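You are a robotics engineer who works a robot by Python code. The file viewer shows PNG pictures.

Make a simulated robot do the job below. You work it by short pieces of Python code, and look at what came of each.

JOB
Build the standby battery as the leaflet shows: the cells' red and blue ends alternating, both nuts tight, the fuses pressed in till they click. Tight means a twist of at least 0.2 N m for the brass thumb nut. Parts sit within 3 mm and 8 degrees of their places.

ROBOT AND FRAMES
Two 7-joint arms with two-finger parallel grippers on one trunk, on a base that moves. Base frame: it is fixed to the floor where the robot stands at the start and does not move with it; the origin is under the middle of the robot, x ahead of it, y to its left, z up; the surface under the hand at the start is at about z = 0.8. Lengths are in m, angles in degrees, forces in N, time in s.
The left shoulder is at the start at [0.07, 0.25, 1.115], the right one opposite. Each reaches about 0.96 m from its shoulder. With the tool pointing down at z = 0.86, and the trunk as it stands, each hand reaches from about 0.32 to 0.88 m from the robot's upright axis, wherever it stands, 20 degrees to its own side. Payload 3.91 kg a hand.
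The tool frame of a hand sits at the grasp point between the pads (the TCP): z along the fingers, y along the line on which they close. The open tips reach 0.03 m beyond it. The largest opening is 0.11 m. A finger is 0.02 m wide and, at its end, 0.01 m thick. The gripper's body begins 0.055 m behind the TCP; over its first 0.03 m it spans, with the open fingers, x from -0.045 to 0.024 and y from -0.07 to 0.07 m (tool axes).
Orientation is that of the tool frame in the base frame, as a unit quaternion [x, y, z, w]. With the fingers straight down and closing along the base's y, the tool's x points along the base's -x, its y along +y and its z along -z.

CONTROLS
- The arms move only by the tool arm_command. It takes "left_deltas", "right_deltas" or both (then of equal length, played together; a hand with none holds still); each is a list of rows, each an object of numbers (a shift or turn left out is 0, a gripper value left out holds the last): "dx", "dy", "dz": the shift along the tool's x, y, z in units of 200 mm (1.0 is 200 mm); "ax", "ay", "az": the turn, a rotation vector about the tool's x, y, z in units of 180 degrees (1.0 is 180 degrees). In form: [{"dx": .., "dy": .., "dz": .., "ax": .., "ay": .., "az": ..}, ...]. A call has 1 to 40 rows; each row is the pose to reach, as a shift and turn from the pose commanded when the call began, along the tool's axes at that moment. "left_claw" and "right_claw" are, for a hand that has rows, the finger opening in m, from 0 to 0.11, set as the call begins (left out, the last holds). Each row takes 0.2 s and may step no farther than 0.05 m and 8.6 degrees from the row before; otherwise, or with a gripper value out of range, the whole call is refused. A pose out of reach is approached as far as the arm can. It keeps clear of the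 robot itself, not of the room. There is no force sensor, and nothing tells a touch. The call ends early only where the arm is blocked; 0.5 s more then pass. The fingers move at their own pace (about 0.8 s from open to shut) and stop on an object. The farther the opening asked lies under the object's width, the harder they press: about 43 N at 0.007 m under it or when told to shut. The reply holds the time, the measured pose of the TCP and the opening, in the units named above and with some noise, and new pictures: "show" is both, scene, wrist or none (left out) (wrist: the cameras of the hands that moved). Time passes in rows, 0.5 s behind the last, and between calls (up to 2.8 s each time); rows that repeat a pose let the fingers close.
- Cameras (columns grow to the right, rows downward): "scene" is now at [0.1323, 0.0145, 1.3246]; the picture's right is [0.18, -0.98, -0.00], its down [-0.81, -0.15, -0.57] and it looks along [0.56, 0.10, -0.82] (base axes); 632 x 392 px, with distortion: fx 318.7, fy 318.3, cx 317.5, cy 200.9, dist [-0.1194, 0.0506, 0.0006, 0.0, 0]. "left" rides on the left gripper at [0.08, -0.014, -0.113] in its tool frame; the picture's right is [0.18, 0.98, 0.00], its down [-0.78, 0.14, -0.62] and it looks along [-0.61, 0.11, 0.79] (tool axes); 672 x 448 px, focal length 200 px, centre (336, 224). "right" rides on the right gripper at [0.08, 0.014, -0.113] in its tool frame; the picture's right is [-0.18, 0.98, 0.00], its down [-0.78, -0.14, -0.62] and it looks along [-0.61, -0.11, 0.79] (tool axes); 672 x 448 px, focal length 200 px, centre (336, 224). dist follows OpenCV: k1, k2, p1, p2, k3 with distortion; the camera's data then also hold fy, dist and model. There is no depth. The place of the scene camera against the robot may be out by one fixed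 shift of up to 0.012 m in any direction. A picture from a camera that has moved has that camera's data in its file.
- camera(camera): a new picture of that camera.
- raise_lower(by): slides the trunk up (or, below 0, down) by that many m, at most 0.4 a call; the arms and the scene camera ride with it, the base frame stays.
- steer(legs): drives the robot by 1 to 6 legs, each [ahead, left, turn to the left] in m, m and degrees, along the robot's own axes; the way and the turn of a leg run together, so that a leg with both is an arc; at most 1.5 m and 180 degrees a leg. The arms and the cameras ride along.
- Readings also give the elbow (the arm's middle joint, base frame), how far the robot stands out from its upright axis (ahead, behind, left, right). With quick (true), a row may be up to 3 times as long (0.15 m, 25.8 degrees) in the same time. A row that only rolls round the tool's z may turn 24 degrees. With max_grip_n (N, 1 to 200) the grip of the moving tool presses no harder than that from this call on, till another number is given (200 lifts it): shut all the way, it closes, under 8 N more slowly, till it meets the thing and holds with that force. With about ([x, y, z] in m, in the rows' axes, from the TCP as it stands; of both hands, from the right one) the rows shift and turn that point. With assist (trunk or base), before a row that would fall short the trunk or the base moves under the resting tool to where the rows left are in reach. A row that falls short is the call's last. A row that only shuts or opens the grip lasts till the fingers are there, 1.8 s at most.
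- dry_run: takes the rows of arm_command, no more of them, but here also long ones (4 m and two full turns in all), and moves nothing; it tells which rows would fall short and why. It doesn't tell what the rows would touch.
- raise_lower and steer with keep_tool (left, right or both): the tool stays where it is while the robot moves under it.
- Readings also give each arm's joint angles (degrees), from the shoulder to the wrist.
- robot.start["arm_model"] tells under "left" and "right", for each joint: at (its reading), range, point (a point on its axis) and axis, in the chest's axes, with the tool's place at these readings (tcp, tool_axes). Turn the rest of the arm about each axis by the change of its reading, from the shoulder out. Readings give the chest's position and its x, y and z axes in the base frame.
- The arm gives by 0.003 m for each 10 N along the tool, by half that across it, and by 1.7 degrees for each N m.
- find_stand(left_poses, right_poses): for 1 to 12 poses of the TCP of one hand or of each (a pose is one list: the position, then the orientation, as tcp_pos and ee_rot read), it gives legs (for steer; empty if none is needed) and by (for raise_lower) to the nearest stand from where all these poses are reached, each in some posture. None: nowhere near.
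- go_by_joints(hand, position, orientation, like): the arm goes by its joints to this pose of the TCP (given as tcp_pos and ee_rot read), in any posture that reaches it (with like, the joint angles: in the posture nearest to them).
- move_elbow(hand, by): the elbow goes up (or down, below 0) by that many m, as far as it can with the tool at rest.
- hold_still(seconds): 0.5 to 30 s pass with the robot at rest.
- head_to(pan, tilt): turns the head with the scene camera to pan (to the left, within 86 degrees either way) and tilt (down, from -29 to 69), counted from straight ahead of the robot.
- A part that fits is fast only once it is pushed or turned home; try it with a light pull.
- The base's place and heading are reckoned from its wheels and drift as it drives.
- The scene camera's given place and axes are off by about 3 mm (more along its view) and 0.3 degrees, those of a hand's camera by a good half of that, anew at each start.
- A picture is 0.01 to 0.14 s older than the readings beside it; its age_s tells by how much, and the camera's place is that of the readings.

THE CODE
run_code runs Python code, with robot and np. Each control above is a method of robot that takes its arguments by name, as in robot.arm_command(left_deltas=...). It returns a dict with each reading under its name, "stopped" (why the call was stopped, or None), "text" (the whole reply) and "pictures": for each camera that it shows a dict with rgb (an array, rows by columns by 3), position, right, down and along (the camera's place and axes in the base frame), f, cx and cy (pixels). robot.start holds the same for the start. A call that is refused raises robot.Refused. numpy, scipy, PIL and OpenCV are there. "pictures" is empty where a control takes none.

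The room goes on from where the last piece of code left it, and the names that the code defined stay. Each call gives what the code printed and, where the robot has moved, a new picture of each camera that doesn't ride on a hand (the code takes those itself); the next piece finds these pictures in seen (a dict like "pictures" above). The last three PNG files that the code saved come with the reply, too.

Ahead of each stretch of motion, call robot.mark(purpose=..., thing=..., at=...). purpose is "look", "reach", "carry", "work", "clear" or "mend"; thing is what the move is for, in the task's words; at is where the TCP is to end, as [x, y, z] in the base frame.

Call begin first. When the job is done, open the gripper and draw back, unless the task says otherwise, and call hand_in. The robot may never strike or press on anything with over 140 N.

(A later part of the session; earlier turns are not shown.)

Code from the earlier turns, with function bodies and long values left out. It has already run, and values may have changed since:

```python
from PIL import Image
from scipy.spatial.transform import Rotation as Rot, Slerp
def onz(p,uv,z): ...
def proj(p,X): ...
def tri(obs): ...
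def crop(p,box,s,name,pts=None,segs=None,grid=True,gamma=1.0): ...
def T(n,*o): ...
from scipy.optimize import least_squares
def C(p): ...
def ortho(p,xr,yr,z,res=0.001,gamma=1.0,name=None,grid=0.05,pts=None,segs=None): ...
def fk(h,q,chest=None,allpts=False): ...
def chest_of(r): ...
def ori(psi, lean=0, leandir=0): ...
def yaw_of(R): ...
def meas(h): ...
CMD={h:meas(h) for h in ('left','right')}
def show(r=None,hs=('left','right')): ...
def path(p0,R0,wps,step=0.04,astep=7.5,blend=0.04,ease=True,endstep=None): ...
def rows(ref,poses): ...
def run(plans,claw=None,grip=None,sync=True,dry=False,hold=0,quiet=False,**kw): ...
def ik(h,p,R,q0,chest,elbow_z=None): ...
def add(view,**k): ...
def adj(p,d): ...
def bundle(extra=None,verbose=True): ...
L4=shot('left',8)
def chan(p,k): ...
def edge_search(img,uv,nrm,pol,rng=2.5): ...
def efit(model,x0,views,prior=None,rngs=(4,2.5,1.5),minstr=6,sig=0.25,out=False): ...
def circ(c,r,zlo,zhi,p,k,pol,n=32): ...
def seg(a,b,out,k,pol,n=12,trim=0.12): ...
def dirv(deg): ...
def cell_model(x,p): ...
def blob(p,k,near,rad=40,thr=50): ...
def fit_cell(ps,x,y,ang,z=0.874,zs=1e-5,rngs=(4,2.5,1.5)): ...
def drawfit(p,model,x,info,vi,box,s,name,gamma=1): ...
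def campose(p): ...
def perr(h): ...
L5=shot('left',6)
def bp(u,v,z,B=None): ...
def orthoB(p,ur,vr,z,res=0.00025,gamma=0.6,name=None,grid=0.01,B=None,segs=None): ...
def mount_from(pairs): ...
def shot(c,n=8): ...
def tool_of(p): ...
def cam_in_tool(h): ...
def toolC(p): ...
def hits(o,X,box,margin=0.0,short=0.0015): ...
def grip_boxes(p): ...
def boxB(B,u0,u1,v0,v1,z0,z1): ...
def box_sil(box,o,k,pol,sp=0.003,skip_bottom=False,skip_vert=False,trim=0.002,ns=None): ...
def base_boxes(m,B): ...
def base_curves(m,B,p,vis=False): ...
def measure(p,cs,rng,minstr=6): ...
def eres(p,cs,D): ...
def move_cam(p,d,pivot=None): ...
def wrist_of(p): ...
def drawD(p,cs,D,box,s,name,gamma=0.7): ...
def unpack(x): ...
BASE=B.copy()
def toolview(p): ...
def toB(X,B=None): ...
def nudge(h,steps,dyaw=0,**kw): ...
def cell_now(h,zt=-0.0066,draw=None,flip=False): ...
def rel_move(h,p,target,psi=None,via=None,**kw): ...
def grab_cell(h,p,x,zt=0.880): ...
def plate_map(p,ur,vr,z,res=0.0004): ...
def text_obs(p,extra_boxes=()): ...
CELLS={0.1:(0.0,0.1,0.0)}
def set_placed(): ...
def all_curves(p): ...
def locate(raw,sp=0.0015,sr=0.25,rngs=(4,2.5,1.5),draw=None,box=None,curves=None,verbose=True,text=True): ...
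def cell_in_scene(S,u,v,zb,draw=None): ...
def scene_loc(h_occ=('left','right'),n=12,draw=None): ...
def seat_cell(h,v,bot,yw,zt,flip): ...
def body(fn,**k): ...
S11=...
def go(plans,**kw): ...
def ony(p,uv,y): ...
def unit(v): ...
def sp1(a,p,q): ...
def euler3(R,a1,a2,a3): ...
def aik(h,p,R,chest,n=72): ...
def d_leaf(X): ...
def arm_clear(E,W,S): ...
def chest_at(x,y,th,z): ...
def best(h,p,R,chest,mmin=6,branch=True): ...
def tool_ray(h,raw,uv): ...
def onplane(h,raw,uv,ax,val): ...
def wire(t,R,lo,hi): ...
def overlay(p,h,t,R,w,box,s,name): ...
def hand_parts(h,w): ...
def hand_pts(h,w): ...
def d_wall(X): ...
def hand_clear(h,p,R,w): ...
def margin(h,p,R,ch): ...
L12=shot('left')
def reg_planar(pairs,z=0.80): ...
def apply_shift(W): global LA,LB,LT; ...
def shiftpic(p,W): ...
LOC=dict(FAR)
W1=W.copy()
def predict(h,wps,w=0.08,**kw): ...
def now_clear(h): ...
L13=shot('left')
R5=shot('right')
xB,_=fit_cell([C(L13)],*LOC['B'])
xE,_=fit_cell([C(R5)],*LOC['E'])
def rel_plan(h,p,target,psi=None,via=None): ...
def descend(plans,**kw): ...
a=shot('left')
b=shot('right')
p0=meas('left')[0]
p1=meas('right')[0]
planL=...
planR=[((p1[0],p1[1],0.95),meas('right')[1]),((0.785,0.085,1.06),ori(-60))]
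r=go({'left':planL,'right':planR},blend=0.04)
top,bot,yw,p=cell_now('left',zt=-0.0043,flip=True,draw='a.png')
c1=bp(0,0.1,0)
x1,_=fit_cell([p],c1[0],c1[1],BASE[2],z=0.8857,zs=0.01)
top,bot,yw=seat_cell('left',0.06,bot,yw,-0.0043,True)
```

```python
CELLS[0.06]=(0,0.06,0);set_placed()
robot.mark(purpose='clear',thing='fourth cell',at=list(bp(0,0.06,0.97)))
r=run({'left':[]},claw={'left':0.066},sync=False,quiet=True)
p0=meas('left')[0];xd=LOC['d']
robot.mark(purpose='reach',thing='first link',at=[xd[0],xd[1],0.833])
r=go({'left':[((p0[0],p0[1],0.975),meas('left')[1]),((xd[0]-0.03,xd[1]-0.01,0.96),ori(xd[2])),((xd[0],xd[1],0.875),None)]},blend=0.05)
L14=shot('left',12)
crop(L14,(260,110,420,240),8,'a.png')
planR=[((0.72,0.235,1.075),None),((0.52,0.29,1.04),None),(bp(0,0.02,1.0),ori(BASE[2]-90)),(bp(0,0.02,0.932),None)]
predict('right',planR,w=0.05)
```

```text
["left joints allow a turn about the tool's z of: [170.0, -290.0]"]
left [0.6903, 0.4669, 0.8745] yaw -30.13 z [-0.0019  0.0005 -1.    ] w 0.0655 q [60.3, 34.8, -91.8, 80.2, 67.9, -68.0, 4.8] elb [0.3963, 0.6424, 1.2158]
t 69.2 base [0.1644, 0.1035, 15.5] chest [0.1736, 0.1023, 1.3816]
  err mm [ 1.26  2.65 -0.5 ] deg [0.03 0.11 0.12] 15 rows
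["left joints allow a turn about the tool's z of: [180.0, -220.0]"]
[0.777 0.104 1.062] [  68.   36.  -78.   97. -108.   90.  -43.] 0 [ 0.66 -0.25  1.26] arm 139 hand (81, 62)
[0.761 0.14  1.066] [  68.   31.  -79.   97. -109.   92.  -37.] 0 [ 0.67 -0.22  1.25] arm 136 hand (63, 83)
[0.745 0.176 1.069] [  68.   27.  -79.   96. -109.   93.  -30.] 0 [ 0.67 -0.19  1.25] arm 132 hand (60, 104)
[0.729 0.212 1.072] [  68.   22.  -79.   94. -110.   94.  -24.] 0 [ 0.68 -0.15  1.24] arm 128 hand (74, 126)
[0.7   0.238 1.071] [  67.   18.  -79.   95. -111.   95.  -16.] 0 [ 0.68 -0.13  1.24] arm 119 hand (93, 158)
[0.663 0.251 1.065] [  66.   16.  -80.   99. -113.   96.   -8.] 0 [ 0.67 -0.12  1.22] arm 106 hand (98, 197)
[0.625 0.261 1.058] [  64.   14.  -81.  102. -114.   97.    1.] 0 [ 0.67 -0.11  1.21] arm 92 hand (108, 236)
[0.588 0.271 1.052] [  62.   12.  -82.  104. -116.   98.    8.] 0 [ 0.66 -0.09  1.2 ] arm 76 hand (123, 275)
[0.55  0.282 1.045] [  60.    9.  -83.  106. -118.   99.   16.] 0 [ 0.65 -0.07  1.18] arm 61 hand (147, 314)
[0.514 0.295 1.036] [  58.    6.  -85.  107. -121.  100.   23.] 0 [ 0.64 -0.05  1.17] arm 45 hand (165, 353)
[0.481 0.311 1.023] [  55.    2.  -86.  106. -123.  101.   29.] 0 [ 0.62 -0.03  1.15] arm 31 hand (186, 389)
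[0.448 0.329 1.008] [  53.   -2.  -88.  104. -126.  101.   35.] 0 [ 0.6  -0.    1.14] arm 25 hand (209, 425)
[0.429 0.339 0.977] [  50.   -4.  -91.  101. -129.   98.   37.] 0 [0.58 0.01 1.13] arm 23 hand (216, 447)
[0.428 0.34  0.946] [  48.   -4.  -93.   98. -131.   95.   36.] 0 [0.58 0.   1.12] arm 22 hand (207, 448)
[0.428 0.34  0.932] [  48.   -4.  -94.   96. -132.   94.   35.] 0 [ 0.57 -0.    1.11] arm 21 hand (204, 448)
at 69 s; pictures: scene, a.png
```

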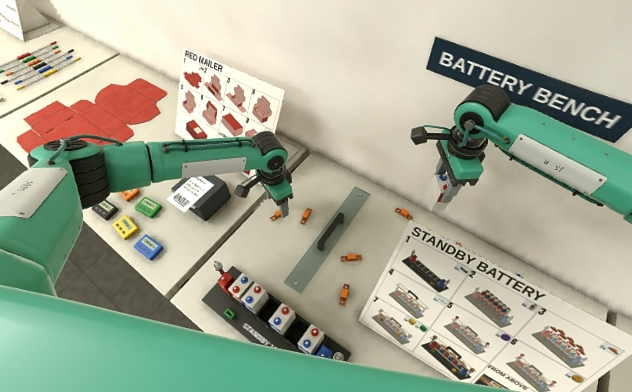

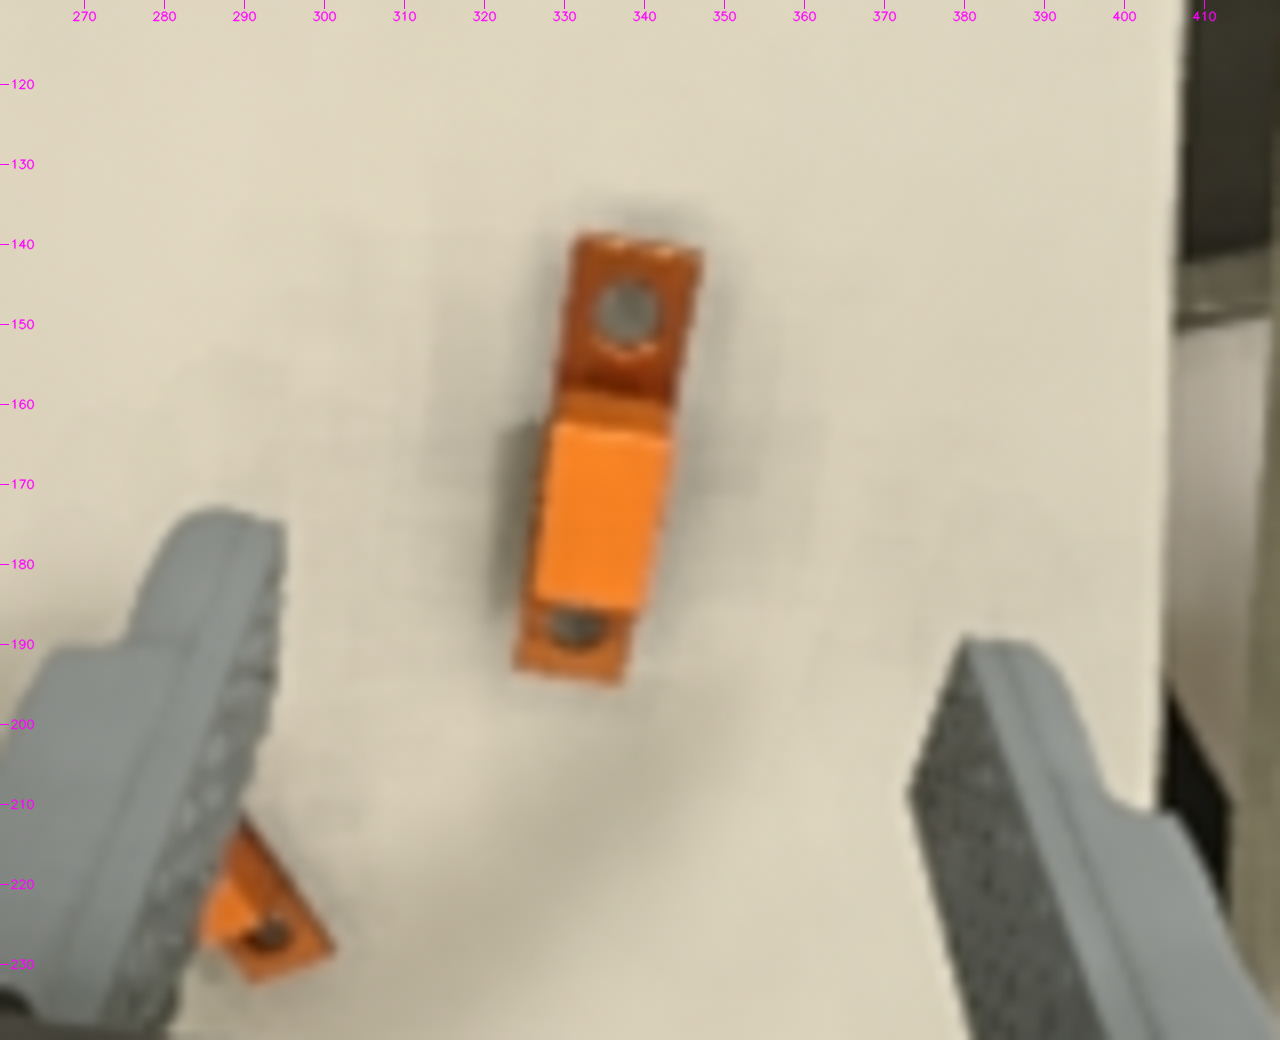

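```python
robot.mark(purpose='carry',thing='fifth cell',at=list(bp(0,0.02,0.89)))
r=body('move_elbow',hand='right',by=0.09)
predict('right',planR+[(bp(0,0.02,0.89),None)],w=0.05)
```

```text
left [0.6894, 0.4654, 0.8758] yaw -30.13 z [ 0.  0. -1.] w 0.0655 q [61.1, 35.0, -92.6, 80.8, 68.3, -67.9, 5.2] elb [0.3969, 0.645, 1.2169]
right [0.7854, 0.0851, 1.0608] yaw -59.85 z [-0.0007  0.0027 -1.    ] w 0.0495 q [86.0, 38.2, -103.1, 98.0, -95.7, 74.8, -43.9] elb [0.6758, -0.2587, 1.3499]
t 70.4 base [0.1644, 0.1035, 15.5] chest [0.1736, 0.104, 1.3787]
[0.777 0.105 1.063] [  86.   36. -103.   97.  -96.   75.  -40.] 0 [ 0.68 -0.24  1.35] arm 173 hand (81, 62)
[0.761 0.141 1.066] [  86.   31. -102.   97.  -96.   76.  -33.] 0 [ 0.69 -0.21  1.35] arm 168 hand (63, 83)
[0.745 0.177 1.07 ] [  86.   27. -102.   96.  -96.   77.  -26.] 0 [ 0.7  -0.18  1.35] arm 169 hand (61, 104)
[0.728 0.213 1.073] [  85.   22. -101.   95.  -95.   77.  -20.] 0 [ 0.7  -0.15  1.34] arm 173 hand (74, 126)
[0.699 0.239 1.071] [  85.   18. -101.   96.  -96.   78.  -11.] 0 [ 0.7  -0.12  1.34] arm 171 hand (94, 159)
[0.662 0.251 1.065] [  84.   16. -102.   99.  -98.   78.   -2.] 0 [ 0.7  -0.11  1.33] arm 166 hand (98, 198)
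[0.624 0.261 1.058] [  83.   14. -102.  102. -100.   78.    7.] 0 [ 0.7  -0.09  1.33] arm 166 hand (108, 237)
[0.586 0.272 1.052] [  82.   11. -102.  105. -102.   79.   16.] 0 [ 0.7  -0.07  1.32] arm 167 hand (124, 276)
[0.549 0.282 1.045] [  81.    8. -103.  107. -103.   79.   24.] 0 [ 0.69 -0.05  1.31] arm 166 hand (148, 316)
[0.513 0.295 1.035] [  79.    4. -104.  107. -105.   80.   32.] 0 [ 0.68 -0.03  1.3 ] arm 163 hand (166, 354)
[0.479 0.312 1.022] [  76.   -0. -104.  106. -107.   80.   39.] 0 [0.67 0.   1.28] arm 153 hand (187, 391)
[0.447 0.329 1.007] [  74.   -5. -105.  104. -109.   81.   46.] 0 [0.66 0.03 1.26] arm 137 hand (210, 427)
[0.428 0.339 0.975] [  70.   -7. -108.  101. -112.   79.   48.] 0 [0.64 0.05 1.24] arm 116 hand (216, 448)
[0.428 0.34  0.936] [  67.   -8. -111.   97. -115.   76.   47.] 0 [0.63 0.05 1.22] arm 96 hand (205, 448)
[0.428 0.34  0.904] [  65.   -8. -113.   94. -117.   74.   46.] 0 [0.62 0.05 1.2 ] arm 81 hand (196, 448)
[0.428 0.34  0.89 ] [  64.   -8. -114.   92. -118.   73.   46.] 0 [0.62 0.05 1.2 ] arm 75 hand (193, 448)
at 70 s; pictures: scene
```

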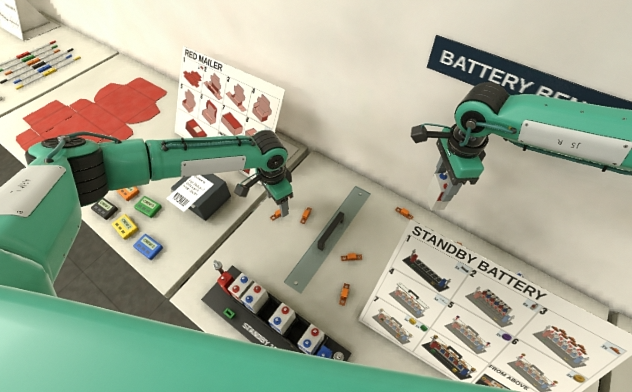

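```python
r=go({'right':planR},blend=0.04);now_clear('right')
top,bot,yw,p=cell_now('right',zt=-0.006,flip=False,draw='a.png')
def nb(p,v,flip):
    c=bp(0,v,0);x,_=fit_cell([p],c[0],c[1],BASE[2]+180*flip,z=0.8857,zs=0.01);print('neighbour',toB([x[0],x[1],x[3]]));return toB([x[0],x[1],x[3]])
nb(p,0.06,1);nb(p,0.1,0)
```

```text
right [0.426, 0.3414, 0.9311] yaw -99.82 z [-0.0013  0.0015 -1.    ] w 0.0495 q [66.8, -8.0, -111.7, 96.9, -116.0, 76.0, 47.6] elb [0.6221, 0.0471, 1.2215]
t 74.6 base [0.1644, 0.1035, 15.5] chest [0.1717, 0.1052, 1.3824]
  err mm [-1.72  1.72 -0.9 ] deg [ 0.09  0.07 -0.18] 15 rows
["right joints allow a turn about the tool's z of: [160.0, -220.0]"]
right arm 97 hand (206, 450)
locate [ 1.   0.2 -2.1] [ 0.2   0.12 -0.07] 81 med 0.34 text [(-0.1, -0.1), (-0.1, 0.1)]
in hand [ 0.02 -0.67 -6.1 ] -0.02 top [-0.0017  0.0211  0.924 ] bottom [-0.0019  0.0213  0.85  ] yaw -0.19
cell [  0.4346   0.3792 170.4971   0.8847   0.008 ] 65 0.05
neighbour [0.0002 0.0601 0.8847]
cell [ 0.4408  0.4188 -9.5586  0.8847  0.0081] 65 0.06
neighbour [-0.0004  0.1002  0.8847]
at 75 s; pictures: scene, a.png
```

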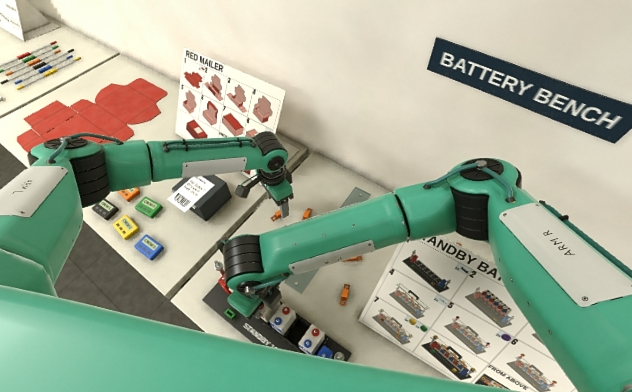

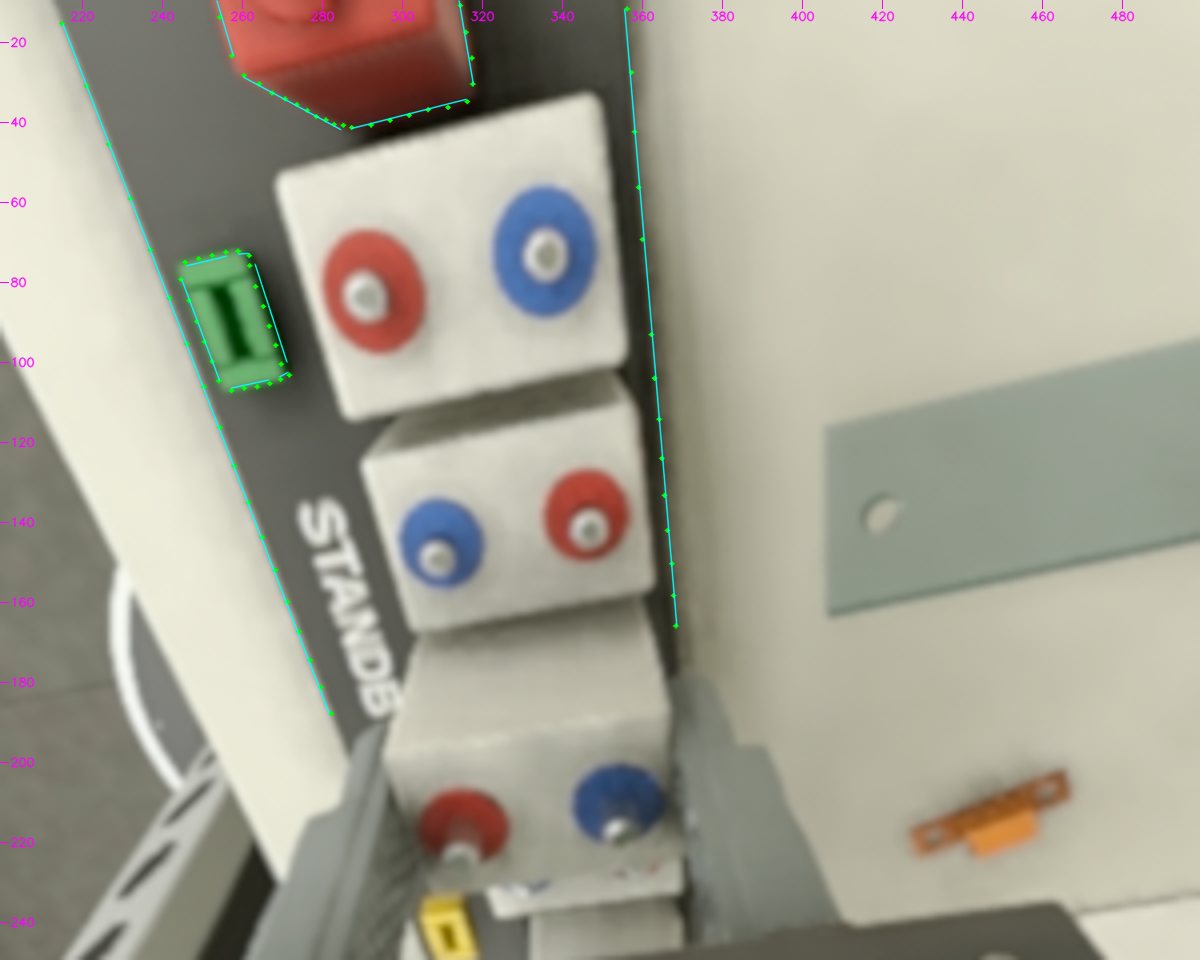

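```python
top,bot,yw=seat_cell('right',0.02,bot,yw,-0.006,False)
xF=LOC['F'];p0=meas('right')[0];Ub=dirv(BASE[2])
Fp=np.r_[xF[:2],0]
planR=[((p0[0],p0[1],0.99),meas('right')[1]),((0.58,0.2,1.15),None),(Fp+0.015*Ub+[0,0.03,1.17],ori(xF[2]-90)),(Fp+0.015*Ub+[0,0,1.0],None),(Fp+0.005*Ub+[0,0,0.925],None)]
predict('right',planR+[(Fp+[0,0,0.88],None)],blend=0.05)
```

```text
right [0.427, 0.3401, 0.8932] yaw -99.66 z [-0.0041  0.0018 -1.    ] w 0.0495 q [63.7, -7.9, -114.3, 92.7, -118.4, 72.8, 45.7] elb [0.6184, 0.0432, 1.2029]
t 75.9 base [0.1644, 0.1035, 15.5] chest [0.1693, 0.1048, 1.383]
  err mm [-2.34  2.05  0.64] deg [ 0.1   0.24 -0.21] 5 rows
["right joints allow a turn about the tool's z of: [160.0, -220.0]"]
locate [ 0.2 -0.3 -0.7] [-0.11  0.17 -0.14] 58 med 0.13 text []
in hand [ 0.03 -0.56 -5.99] -0.05 top [0.0005 0.0199 0.8861] bottom [0.0001 0.0198 0.8121] yaw -0.16
[0.427 0.34  0.915] [  65.   -8. -113.   95. -117.   74.   46.] 0 [0.62 0.04 1.21] arm 89 hand (193, 449)
[0.428 0.34  0.955] [  69.   -7. -110.   99. -114.   77.   47.] 0 [0.63 0.04 1.23] arm 108 hand (202, 448)
[0.437 0.331 0.992] [  72.   -5. -107.  103. -111.   80.   47.] 0 [0.65 0.03 1.25] arm 129 hand (202, 437)
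[0.457 0.313 1.021] [  75.   -2. -105.  107. -108.   80.   41.] 0 [0.66 0.01 1.28] arm 152 hand (190, 413)
[0.48  0.292 1.045] [  78.    3. -104.  110. -106.   81.   36.] 0 [ 0.68 -0.02  1.3 ] arm 173 hand (172, 385)
[0.503 0.27  1.07 ] [  81.    7. -102.  113. -103.   81.   29.] 0 [ 0.69 -0.05  1.32] arm 191 hand (154, 358)
[0.526 0.249 1.094] [  84.   12. -100.  116. -100.   82.   22.] 0 [ 0.69 -0.08  1.34] arm 208 hand (137, 331)
[0.55  0.228 1.118] [ 86.  17. -99. 117. -97.  83.  15.] 0 [ 0.7  -0.11  1.36] arm 222 hand (119, 304)
[0.573 0.203 1.139] [ 89.  22. -97. 119. -95.  84.   6.] 0 [ 0.7  -0.14  1.37] arm 231 hand (100, 278)
[0.593 0.171 1.151] [ 90.  27. -97. 121. -94.  84.  -2.] 0 [ 0.69 -0.18  1.38] arm 235 hand (79, 252)
[0.611 0.136 1.154] [ 90.  33. -97. 123. -93.  84. -11.] 0 [ 0.69 -0.23  1.38] arm 233 hand (62, 230)
[0.628 0.1   1.156] [ 91.  40. -98. 124. -93.  84. -20.] 0 [ 0.67 -0.27  1.39] arm 232 hand (61, 208)
[0.646 0.064 1.158] [ 91.  46. -98. 125. -93.  84. -29.] 0 [ 0.65 -0.3   1.39] arm 233 hand (66, 186)
[0.663 0.028 1.16 ] [ 92.  51. -98. 125. -93.  84. -39.] 0 [ 0.63 -0.34  1.39] arm 235 hand (65, 165)
[ 0.68  -0.007  1.162] [ 92.  57. -98. 124. -92.  84. -49.] 0 [ 0.61 -0.37  1.39] arm 239 hand (67, 143)
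[ 0.698 -0.043  1.164] [ 93.  62. -98. 122. -92.  84. -60.] 0 [ 0.59 -0.4   1.39] arm 245 hand (73, 123)
[ 0.715 -0.079  1.166] [ 93.  66. -98. 120. -92.  85. -71.] 0 [ 0.57 -0.42  1.39] arm 253 hand (86, 101)
[ 0.732 -0.115  1.168] [ 94.  70. -98. 118. -91.  85. -81.] 0 [ 0.55 -0.43  1.39] arm 260 hand (104, 78)
[ 0.748 -0.149  1.157] [ 93.  73. -99. 114. -92.  84. -92.] 0 [ 0.53 -0.45  1.39] arm 256 hand (115, 57)
[ 0.753 -0.166  1.122] [  90.   74. -101.  112.  -94.   80.  -95.] 0 [ 0.52 -0.45  1.38] arm 229 hand (109, 49)
[ 0.753 -0.173  1.083] [  86.   73. -103.  111.  -97.   75.  -95.] 0 [ 0.53 -0.45  1.37] arm 197 hand (105, 48)
[ 0.753 -0.18   1.044] [  83.   73. -105.  109.  -99.   70.  -96.] 0 [ 0.53 -0.45  1.36] arm 166 hand (92, 47)
[ 0.752 -0.185  1.004] [  80.   71. -107.  106. -101.   65.  -96.] 0 [ 0.54 -0.44  1.35] arm 137 hand (59, 47)
[ 0.748 -0.187  0.965] [  76.   69. -108.  103. -103.   61.  -96.] 0 [ 0.54 -0.43  1.34] arm 108 hand (35, 50)
[ 0.743 -0.186  0.925] [  72.   67. -110.  101. -106.   56.  -94.] 0 [ 0.55 -0.42  1.32] arm 83 hand (29, 55)
[ 0.74  -0.185  0.894] [  69.   65. -111.   98. -107.   53.  -94.] 0 [ 0.56 -0.42  1.31] arm 66 hand (38, 59)
[ 0.738 -0.185  0.88 ] [  68.   64. -111.   96. -107.   51.  -93.] 0 [ 0.56 -0.41  1.31] arm 60 hand (43, 60)
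at 76 s; pictures: scene, a.png
```

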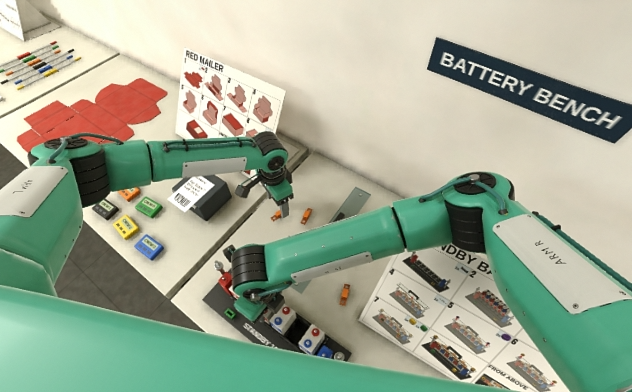

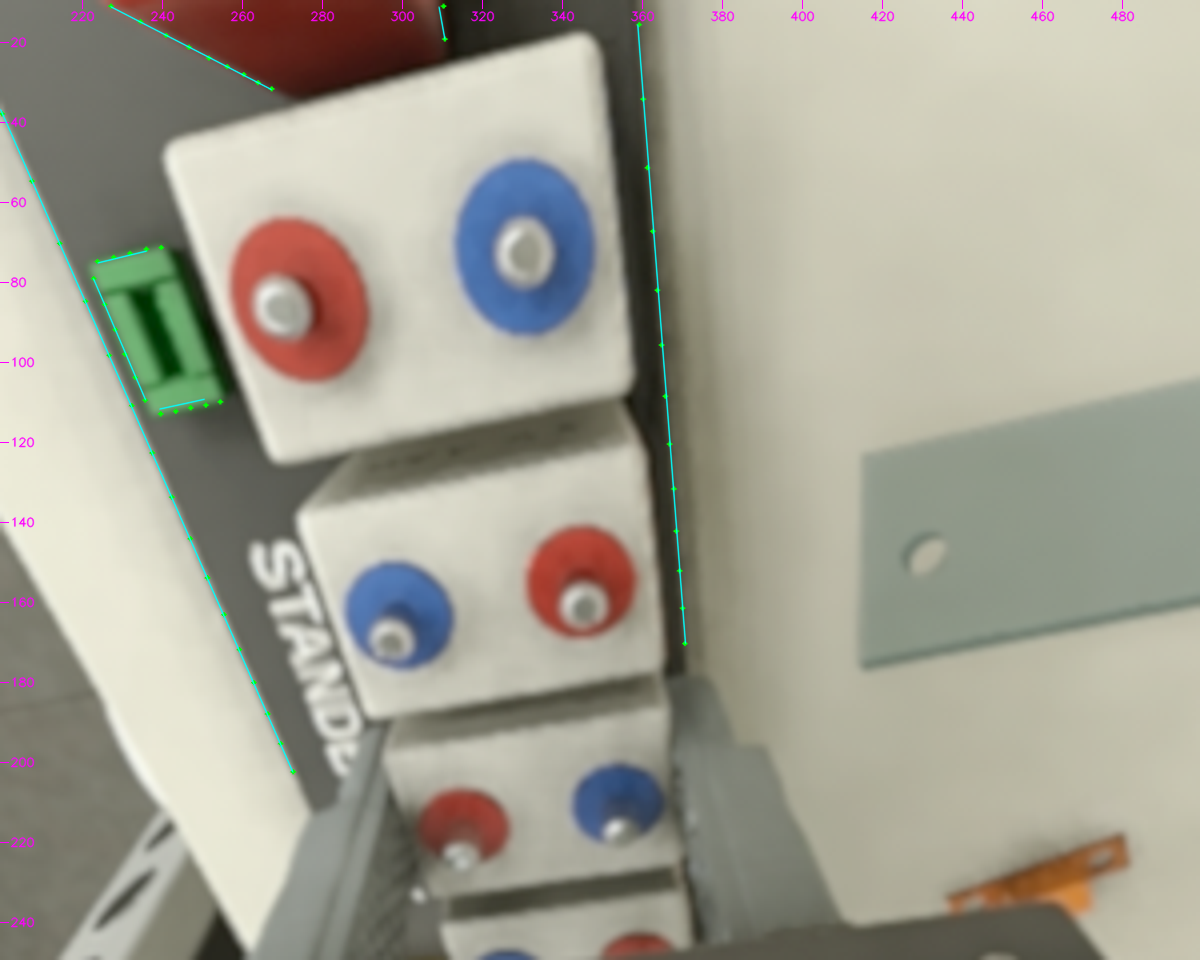

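```python
CELLS[0.02]=(0,0.02,0);set_placed()
X=onz(shiftpic(C(S11),W1),(494,184),1.065);print('top right corner',X,d_leaf(X))
robot.mark(purpose='clear',thing='fifth cell',at=list(bp(0,0.02,0.99)))
r=run({'right':[]},claw={'right':0.08},sync=False,quiet=True)
robot.mark(purpose='reach',thing='sixth cell',at=[xF[0],xF[1],0.88])
planR[-1]=(Fp+0.007*Ub+[0,0,0.925],None)
r=go({'right':planR},blend=0.05);now_clear('right')
R6=shot('right');xF,_=fit_cell([C(R6)],*LOC['F']);xF2,_=fit_cell([C(R6)],*LOC['F'],zs=.01)
crop(R6,(0,0,672,448),2,'a.png')
```

```text
top right corner [ 0.6035 -0.2903  1.065 ] 0.002843092910119532
["right joints allow a turn about the tool's z of: [160.0, -220.0]"]
right [0.7445, -0.1853, 0.9236] yaw -30.85 z [ 0.003   0.0033 -1.    ] w 0.0797 q [72.7, 67.4, -110.2, 101.6, -106.3, 56.1, -93.4] elb [0.5505, -0.4275, 1.3234]
t 82.7 base [0.1644, 0.1035, 15.5] chest [0.1718, 0.1019, 1.3817]
  err mm [-0.49  0.75 -1.4 ] deg [ 0.19 -0.17 -0.12] 26 rows
["right joints allow a turn about the tool's z of: [270.0, -80.0]"]
right arm 81 hand (30, 55)
cell [ 0.7375 -0.187  59.0394  0.874   0.008 ] 61 0.11
cell [ 0.737  -0.1866 59.1135  0.8753  0.0079] 61 0.11
at 83 s; pictures: scene, a.png
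```

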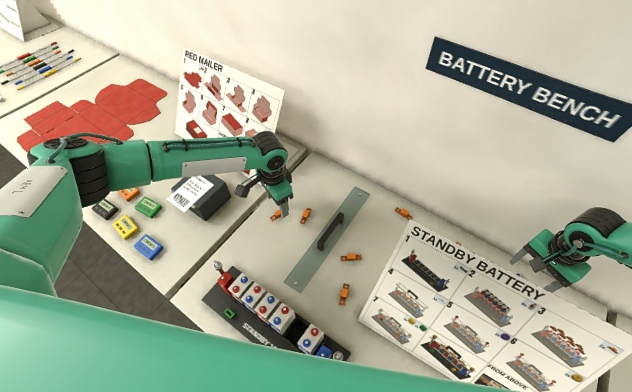

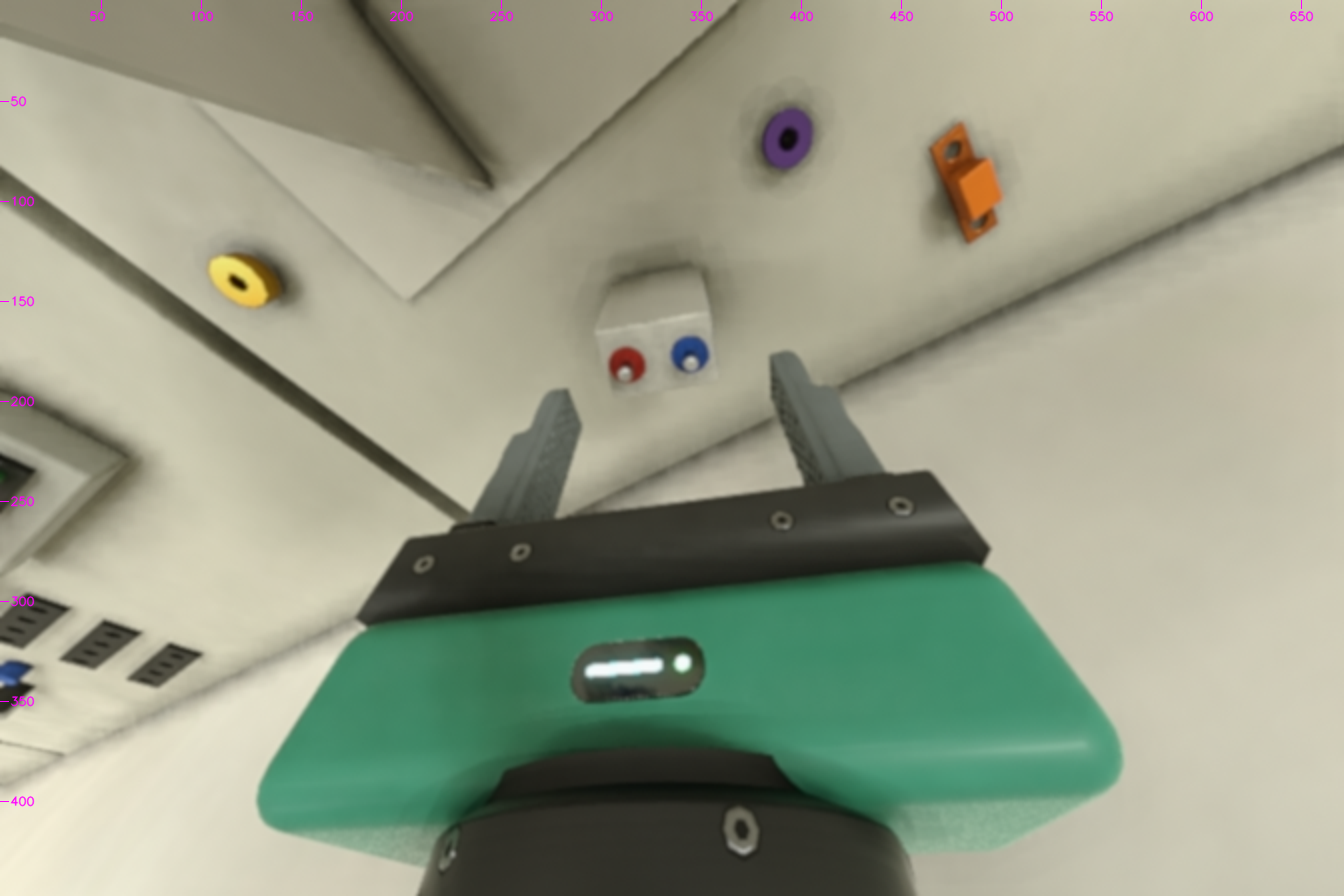

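```python
descend({'right':rel_plan('right',C(R6),(0.7372,-0.1868,0.881),xF[2]-90,0.4)},step=0.02)
r=run({'right':[]},claw={'right':0.038},sync=False,quiet=True);print(r['right_width']);now_clear('right')
b=shot('right');hF,_=fit_cell([toolview(b)],0,0,0,z=-0.006,zs=.01)
assert 0.047<r['right_width']<0.052
robot.mark(purpose='carry',thing='sixth cell',at=list(bp(0,-0.06,0.89)))
p0=meas('right')[0];P0=np.r_[p0[:2],0]
planR=[(P0+0.012*Ub+[0,0,0.94],meas('right')[1]),(P0+0.018*Ub+[0,0,1.05],meas('right')[1]),(P0+0.012*Ub+[0,0.03,1.195],None),((0.55,0.15,1.19),None),(bp(0,-0.06,1.04),ori(BASE[2]-90)),(bp(0,-0.06,0.932),None)]
pp=path(*meas('right'),planR,blend=0.05)
print(len(pp),'cell to leaflet',min(round(1000*(d_leaf(a+np.array([[0,0,-z] for z in (0,.04,.08)])).min()-0.03)) for a,b in pp),'hand',min(hand_clear('right',a,b,.05) for a,b in pp))
r=go({'right':planR},blend=0.05);now_clear('right')
top,bot,yw,p=cell_now('right',zt=hF[3],flip=False,draw='a.png')
nb(p,-0.02,1);nb(p,0.02,0)
```

```text
right [0.7367, -0.1849, 0.8819] yaw -30.85 z [ 0.003   0.0033 -1.    ] w 0.0797 q [68.9, 64.3, -112.1, 97.7, -108.4, 51.0, -92.0] elb [0.5612, -0.4154, 1.3091]
t 83.9 base [0.1644, 0.1035, 15.5] chest [0.1717, 0.1027, 1.3823]
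  err mm [-1.19  1.38  0.29] deg [ 0.19 -0.17 -0.04] 4 rows
["right joints allow a turn about the tool's z of: [270.0, -80.0]"]
["right joints allow a turn about the tool's z of: [270.0, -80.0]"]
0.0497
right arm 58 hand (41, 62)
cell [-0.     -0.0003  0.1592 -0.0075  0.0079] 43 0.07
27 cell to leaflet 18 hand (34, 51)
right [0.415, 0.2611, 0.931] yaw -99.66 z [ 0.0013 -0.0015 -1.    ] w 0.0497 q [69.7, -1.0, -117.4, 110.3, -119.8, 73.9, 55.5] elb [0.6495, 0.0022, 1.2368]
t 91.1 base [0.1644, 0.1035, 15.5] chest [0.1696, 0.1052, 1.3829]
  err mm [ 0.67  0.29 -1.  ] deg [-0.09 -0.07 -0.02] 27 rows
["right joints allow a turn about the tool's z of: [160.0, -240.0]"]
right arm 106 hand (145, 448)
locate [ 0.2  1.2 -0.1] [ 0.08 -0.   -0.17] 33 med 0.08 text [(-0.0, -0.1), (0.0, 0.0), (0.0, 0.0), (0.1, 0.1)]
in hand [ 0.07 -0.3  -7.36] 0.38 top [ 0.0014 -0.0589  0.9236] bottom [ 0.0015 -0.0589  0.8496] yaw 0.29
cell [  0.4212   0.3    170.5089   0.8865   0.008 ] 65 0.06
neighbour [ 0.0002 -0.0202  0.8865]
cell [ 0.4284  0.34   -9.7679  0.8863  0.0082] 65 0.06
neighbour [0.0006 0.0204 0.8863]
at 91 s; pictures: scene, a.png
```

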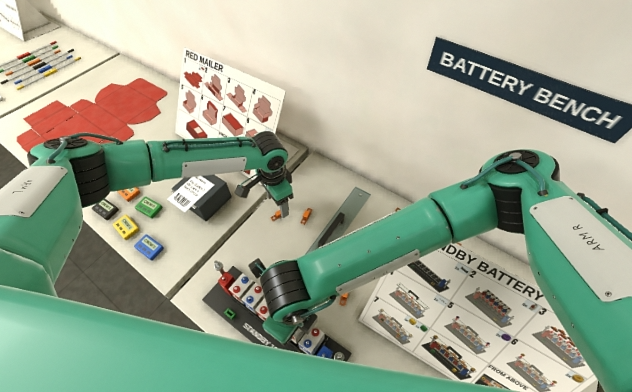

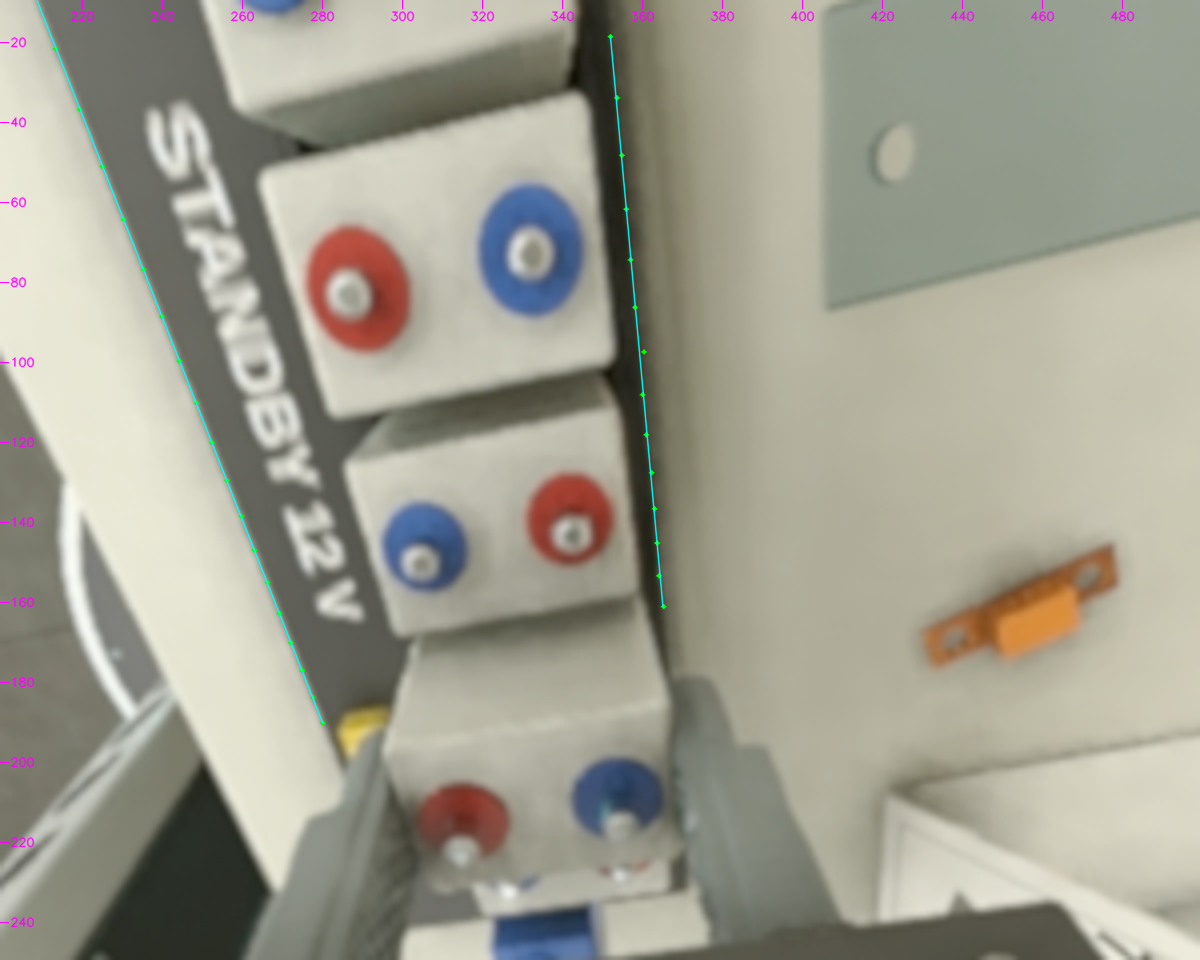

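```python
top,bot,yw=seat_cell('right',-0.06,bot,yw,hF[3],False)
L14=shot('left',16)
LK=dict(hl=0.028,hw=0.007,t=0.002,bl=0.012,bw=0.007,bh=0.012,hr=0.004)
def link_curves(x,p,m,R=None):
    """x: centre x,y, yaw, z of underside"""
    B=(x[0],x[1],x[2]);z=x[3];o=p['position']
    pl=boxB(B,-m['hl'],m['hl'],-m['hw'],m['hw'],z,z+m['t']);bl=boxB(B,-m['bl'],m['bl'],-m['bw'],m['bw'],z+m['t'],z+m['bh'])
    cs=[]
    for c in box_sil(pl,o,'orange',-1,ns=(20,5,1),skip_vert=True,trim=0.0015):
        cs.append(('pl',)+c[:5]+(c[5]&~hits(o,c[0],bl,margin=0.001,short=-0.003),))
    for c in box_sil(bl,o,'R',-1,ns=(8,5,3),skip_bottom=True,skip_vert=True,trim=0.002): pass
    # the block's top face, brighter than all around it in red minus blue
    for s in (-1,1):
        cs.append(('bt',)+seg(bp(s*m['bl'],-m['bw'],z+m['bh'],B),bp(s*m['bl'],m['bw'],z+m['bh'],B),s*dirv(B[2]),'orange',-1,n=5,trim=.2)+(np.ones(5,bool),))
        cs.append(('bt',)+seg(bp(-m['bl'],s*m['bw'],z+m['bh'],B),bp(m['bl'],s*m['bw'],z+m['bh'],B),s*dirv(B[2]+90),'orange',-1,n=8,trim=.12)+(np.ones(8,bool),))
        c=circ(bp(s*0.02,0,0,B),m['hr'],z+m['t'],z+m['t']*0.5,p,'orange',1,n=14)
        cs.append(('h',)+c+(~hits(o,c[0],bl,margin=0.0012),))
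    return cs
def gen_fit(curves,x0,views,prior=None,rngs=(4,2.5,1.5),occ=True,sig=0.3,minstr=6):
    x=np.array(x0,float)
    for rng in rngs:
        Ds=[]
        for p in views:
            cs=curves(x,p)
            if occ:
                gb=(p['gb'] if 'gb' in p else grip_boxes(p));cs=[c[:6]+(c[6]&~np.any([hits(p['position'],c[1],b,margin=0.0005) for b in gb]+[np.zeros(len(c[1]),bool)],0),) for c in cs]
            Ds.append(measure(p,cs,rng,minstr))
        f=lambda x:np.concatenate([eres(p,curves(x,p),D)/sig for p,D in zip(views,Ds)]+([np.ravel(prior(x))] if prior else []))
        s=least_squares(f,x,loss='soft_l1',x_scale='jac',max_nfev=30);x=s.x
    e=np.concatenate([eres(p,curves(x,p),D) for p,D in zip(views,Ds)])
    return x,dict(Ds=Ds,n=len(e),med=round(float(np.median(np.abs(e))),2))
ks=list(LK)
def cur(x,p):
    m=dict(zip(ks,x[4:4+len(ks)]));o=x[4+len(ks):].reshape(-1,3)[p['i']]
    return link_curves(np.r_[x[:3]+o,x[3]],p,m)
vs=[C(L14),shiftpic(C(L4),W1),shiftpic(C(L5),W1),C(L12)]
for i,q in enumerate(vs): q['i']=i
xd=LOC['d'];x0=np.r_[xd,0.800,[LK[k] for k in ks],np.zeros(3*len(vs))]
x,info=gen_fit(cur,x0,vs,prior=lambda x:np.r_[(x[3]-0.800)/0.001,(x[4:11]-x0[4:11])/0.002,x[11:]/np.tile([0.002,0.002,0.5],len(vs))],rngs=(5,3,2,1.5))
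print(x[:4],dict(zip(ks,np.round(x[4:11],4))),x[11:].reshape(-1,3),info['n'],info['med'])
im=[drawD(vs[i],cur(x,vs[i]),info['Ds'][i],b,10,None,gamma=1) for i,b in ((0,(305,130,365,205)),(1,(408,72,473,147)))]
Image.fromarray(np.hstack(im)).save('b.png')
```

```text
right [0.4145, 0.2601, 0.8938] yaw -99.90 z [ 0.0026 -0.0031 -1.    ] w 0.0497 q [67.0, -1.5, -120.5, 106.4, -122.6, 71.0, 55.3] elb [0.6431, 0.0035, 1.2187]
t 92.4 base [0.1644, 0.1035, 15.5] chest [0.1691, 0.1054, 1.3825]
  err mm [1.84 0.1  0.78] deg [-0.18 -0.15  0.03] 5 rows
["right joints allow a turn about the tool's z of: [160.0, -240.0]"]
locate [-0.1  0.  -1.1] [-0.07 -0.   -0.03] 31 med 0.04 text []
in hand [ 0.09 -0.19 -7.17] 0.36 top [ 0.0003 -0.0612  0.8861] bottom [ 0.0004 -0.0614  0.8121] yaw -0.16
[  0.6897   0.4657 -28.7323   0.8002] {'hl': 0.0276, 'hw': 0.0071, 't': 0.0012, 'bl': 0.0134, 'bw': 0.0072, 'bh': 0.0092, 'hr': 0.0037} [[-0.0003  0.0004 -0.0445]
 [ 0.0011 -0.0011 -0.033 ]
 [-0.0012 -0.0007  0.0959]
 [ 0.0003  0.0015 -0.0168]] 294 0.15
at 92 s; pictures: scene, a.png, b.png
```

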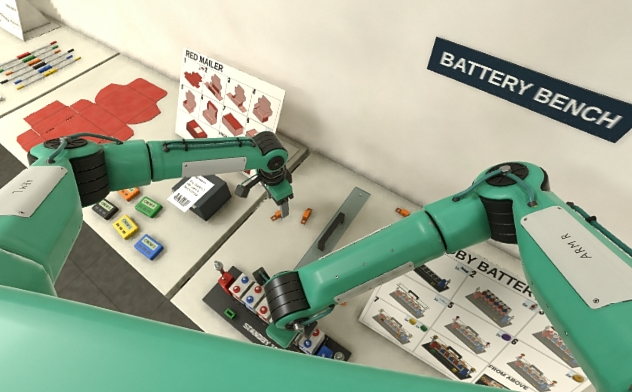

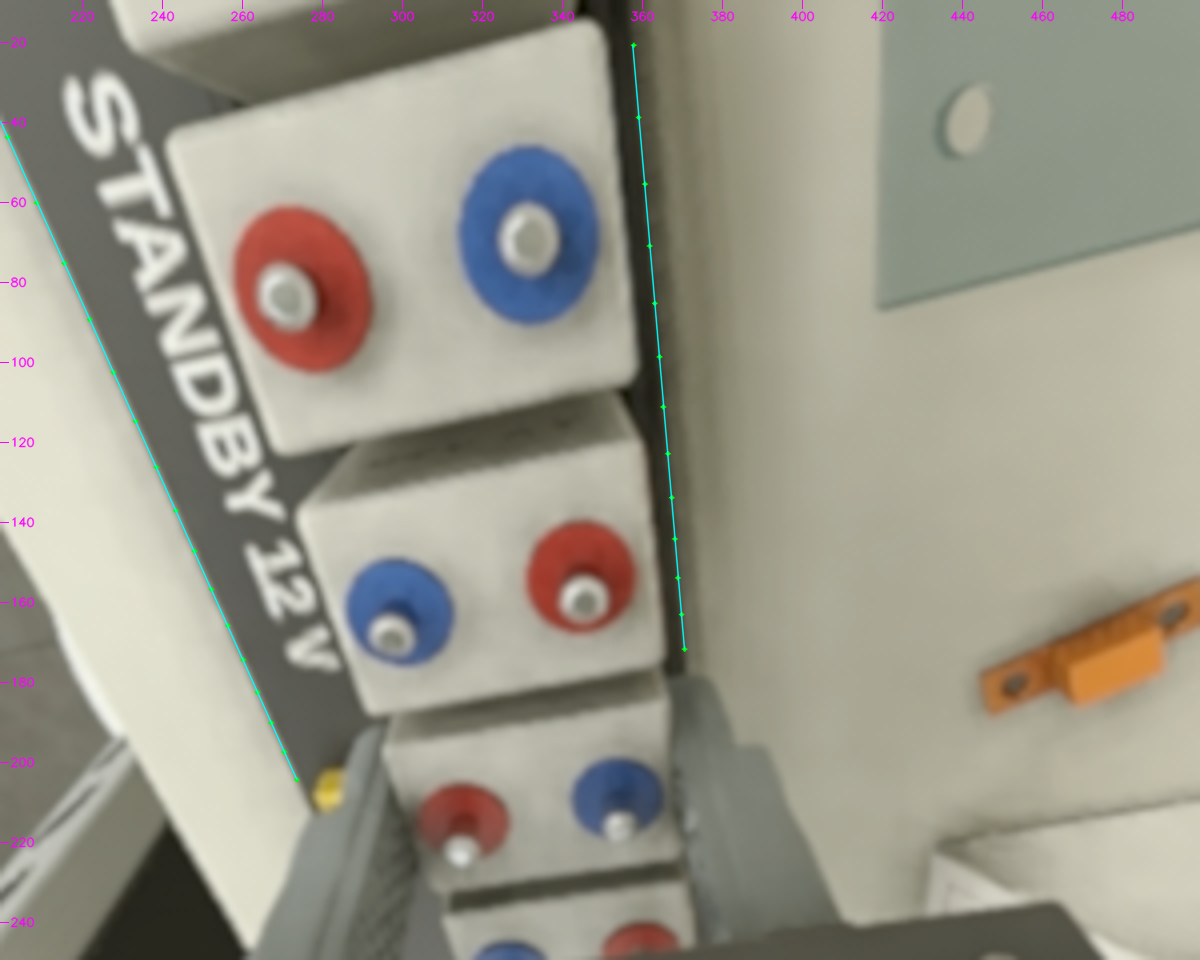

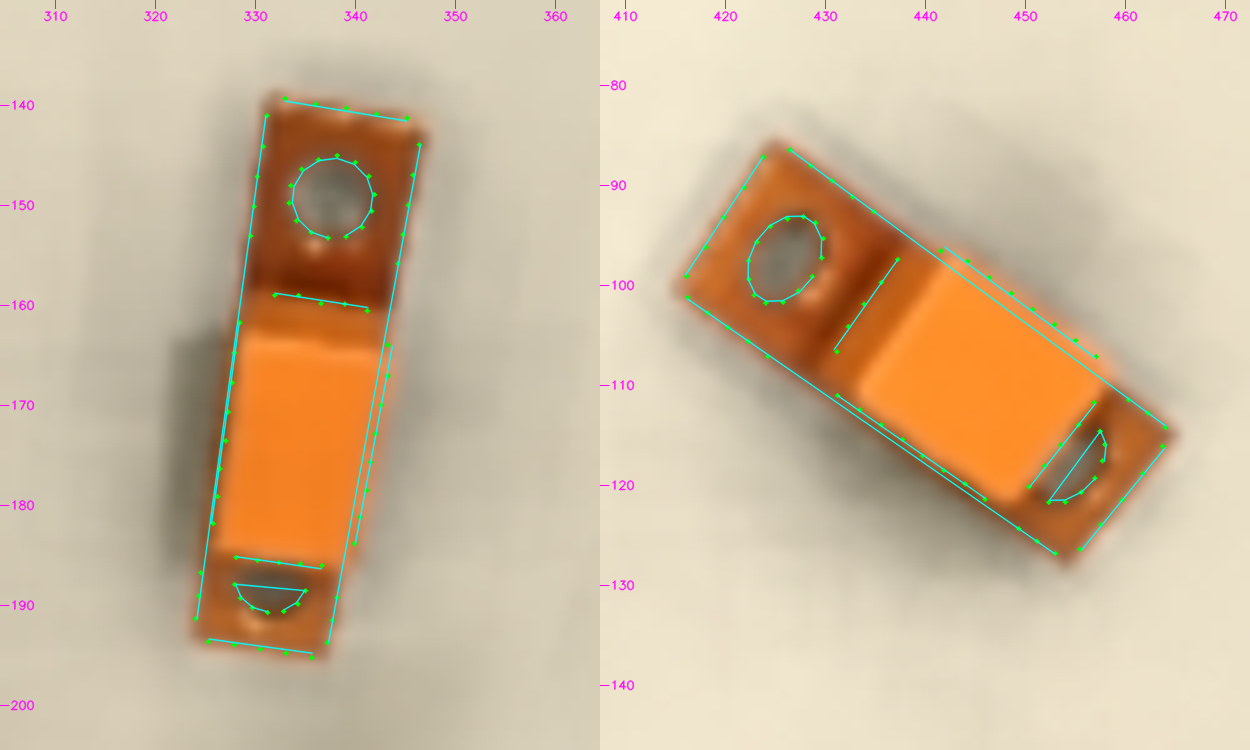

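```python
top,bot,yw,p=cell_now('right',zt=hF[3],flip=False);nb(p,-0.02,1);nb(p,0.02,0)
def link_curves(x,p,m):
    B=(x[0],x[1],x[2]);z=x[3];o=p['position'];ol=toB(o,B)
    pl=boxB(B,-m['hl'],m['hl'],-m['hw'],m['hw'],z,z+m['t']);bl=boxB(B,-m['bl'],m['bl'],-m['bw'],m['bw'],z+m['t'],z+m['bh'])
    cs=[]
    for c in box_sil(pl,o,'orange',-1,ns=(20,5,1),skip_vert=True,trim=0.0015):
        cs.append(('pl',)+c[:5]+(c[5]&~hits(o,c[0],bl,margin=0.001,short=-0.003),))
    for s in (-1,1):
        cs.append(('bt',)+seg(bp(s*m['bl'],-m['bw'],z+m['bh'],B),bp(s*m['bl'],m['bw'],z+m['bh'],B),s*dirv(B[2]),'R',-1,n=5,trim=.2)+(np.ones(5,bool),))
        cs.append(('bt',)+seg(bp(-m['bl'],s*m['bw'],z+m['bh'],B),bp(m['bl'],s*m['bw'],z+m['bh'],B),s*dirv(B[2]+90),'orange',-1,n=8,trim=.12)+(np.full(8,s*ol[1]<m['bw']),))
        c=circ(bp(s*0.02,0,0,B),m['hr'],z+m['t'],z+m['t']*0.5,p,'orange',1,n=14)
        cs.append(('h',)+c+(~hits(o,c[0],bl,margin=0.0012),))
    return cs
x0=np.r_[x[:3],0.800,[0.0276,0.007,0.002,0.011,0.007,0.013,0.0037],x[11:]]
x,info=gen_fit(cur,x0,vs,prior=lambda x:np.r_[(x[3]-0.800)/0.001,(x[4:11]-x0[4:11])/0.002,x[11:]/np.tile([0.002,0.002,0.5],len(vs))],rngs=(3,2,1.5))
print(x[:4],dict(zip(ks,np.round(x[4:11],4))),x[11:].reshape(-1,3),info['n'],info['med'])
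im=[drawD(vs[i],cur(x,vs[i]),info['Ds'][i],b,10,None,gamma=1) for i,b in ((0,(305,130,365,205)),(1,(408,72,473,147)))]
Image.fromarray(np.hstack(im)).save('b.png')
for uv in [(295,174.7),(380,189.3),(373,208.5)]: print(onplane('left',L14,uv,1,np.sign(uv[0]-336)*0.0655/2),onplane('left',L14,uv,2,0.03))
crop(L14,(260,150,420,260),8,'a.png')
```

```text
locate [-0.1  0.  -1.1] [-0.06 -0.01 -0.04] 31 med 0.04 text []
in hand [ 0.09 -0.19 -7.2 ] 0.31 top [ 0.0003 -0.0612  0.8861] bottom [ 0.0004 -0.0614  0.8121] yaw -0.21
cell [  0.421    0.2992 170.5959   0.8861   0.0081] 65 0.07
neighbour [ 0.0002 -0.021   0.8861]
cell [ 0.4282  0.3392 -9.6684  0.8859  0.0082] 65 0.1
neighbour [0.0005 0.0196 0.8859]
[  0.6896   0.4656 -28.8401   0.8005] {'hl': 0.0277, 'hw': 0.0071, 't': 0.001, 'bl': 0.0111, 'bw': 0.0068, 'bh': 0.0131, 'hr': 0.0037} [[-0.0003  0.0005 -0.01  ]
 [ 0.0012 -0.001   0.0281]
 [-0.0012 -0.0007 -0.0002]
 [ 0.0003  0.0014 -0.0178]] 274 0.12
[ 0.0141 -0.0328  0.0219] [ 0.0102 -0.0338  0.03  ]
[0.0116 0.0328 0.0263] [0.0098 0.034  0.03  ]
[-0.007   0.0328  0.0266] [-0.009   0.0339  0.03  ]
at 92 s; pictures: b.png, a.png
```

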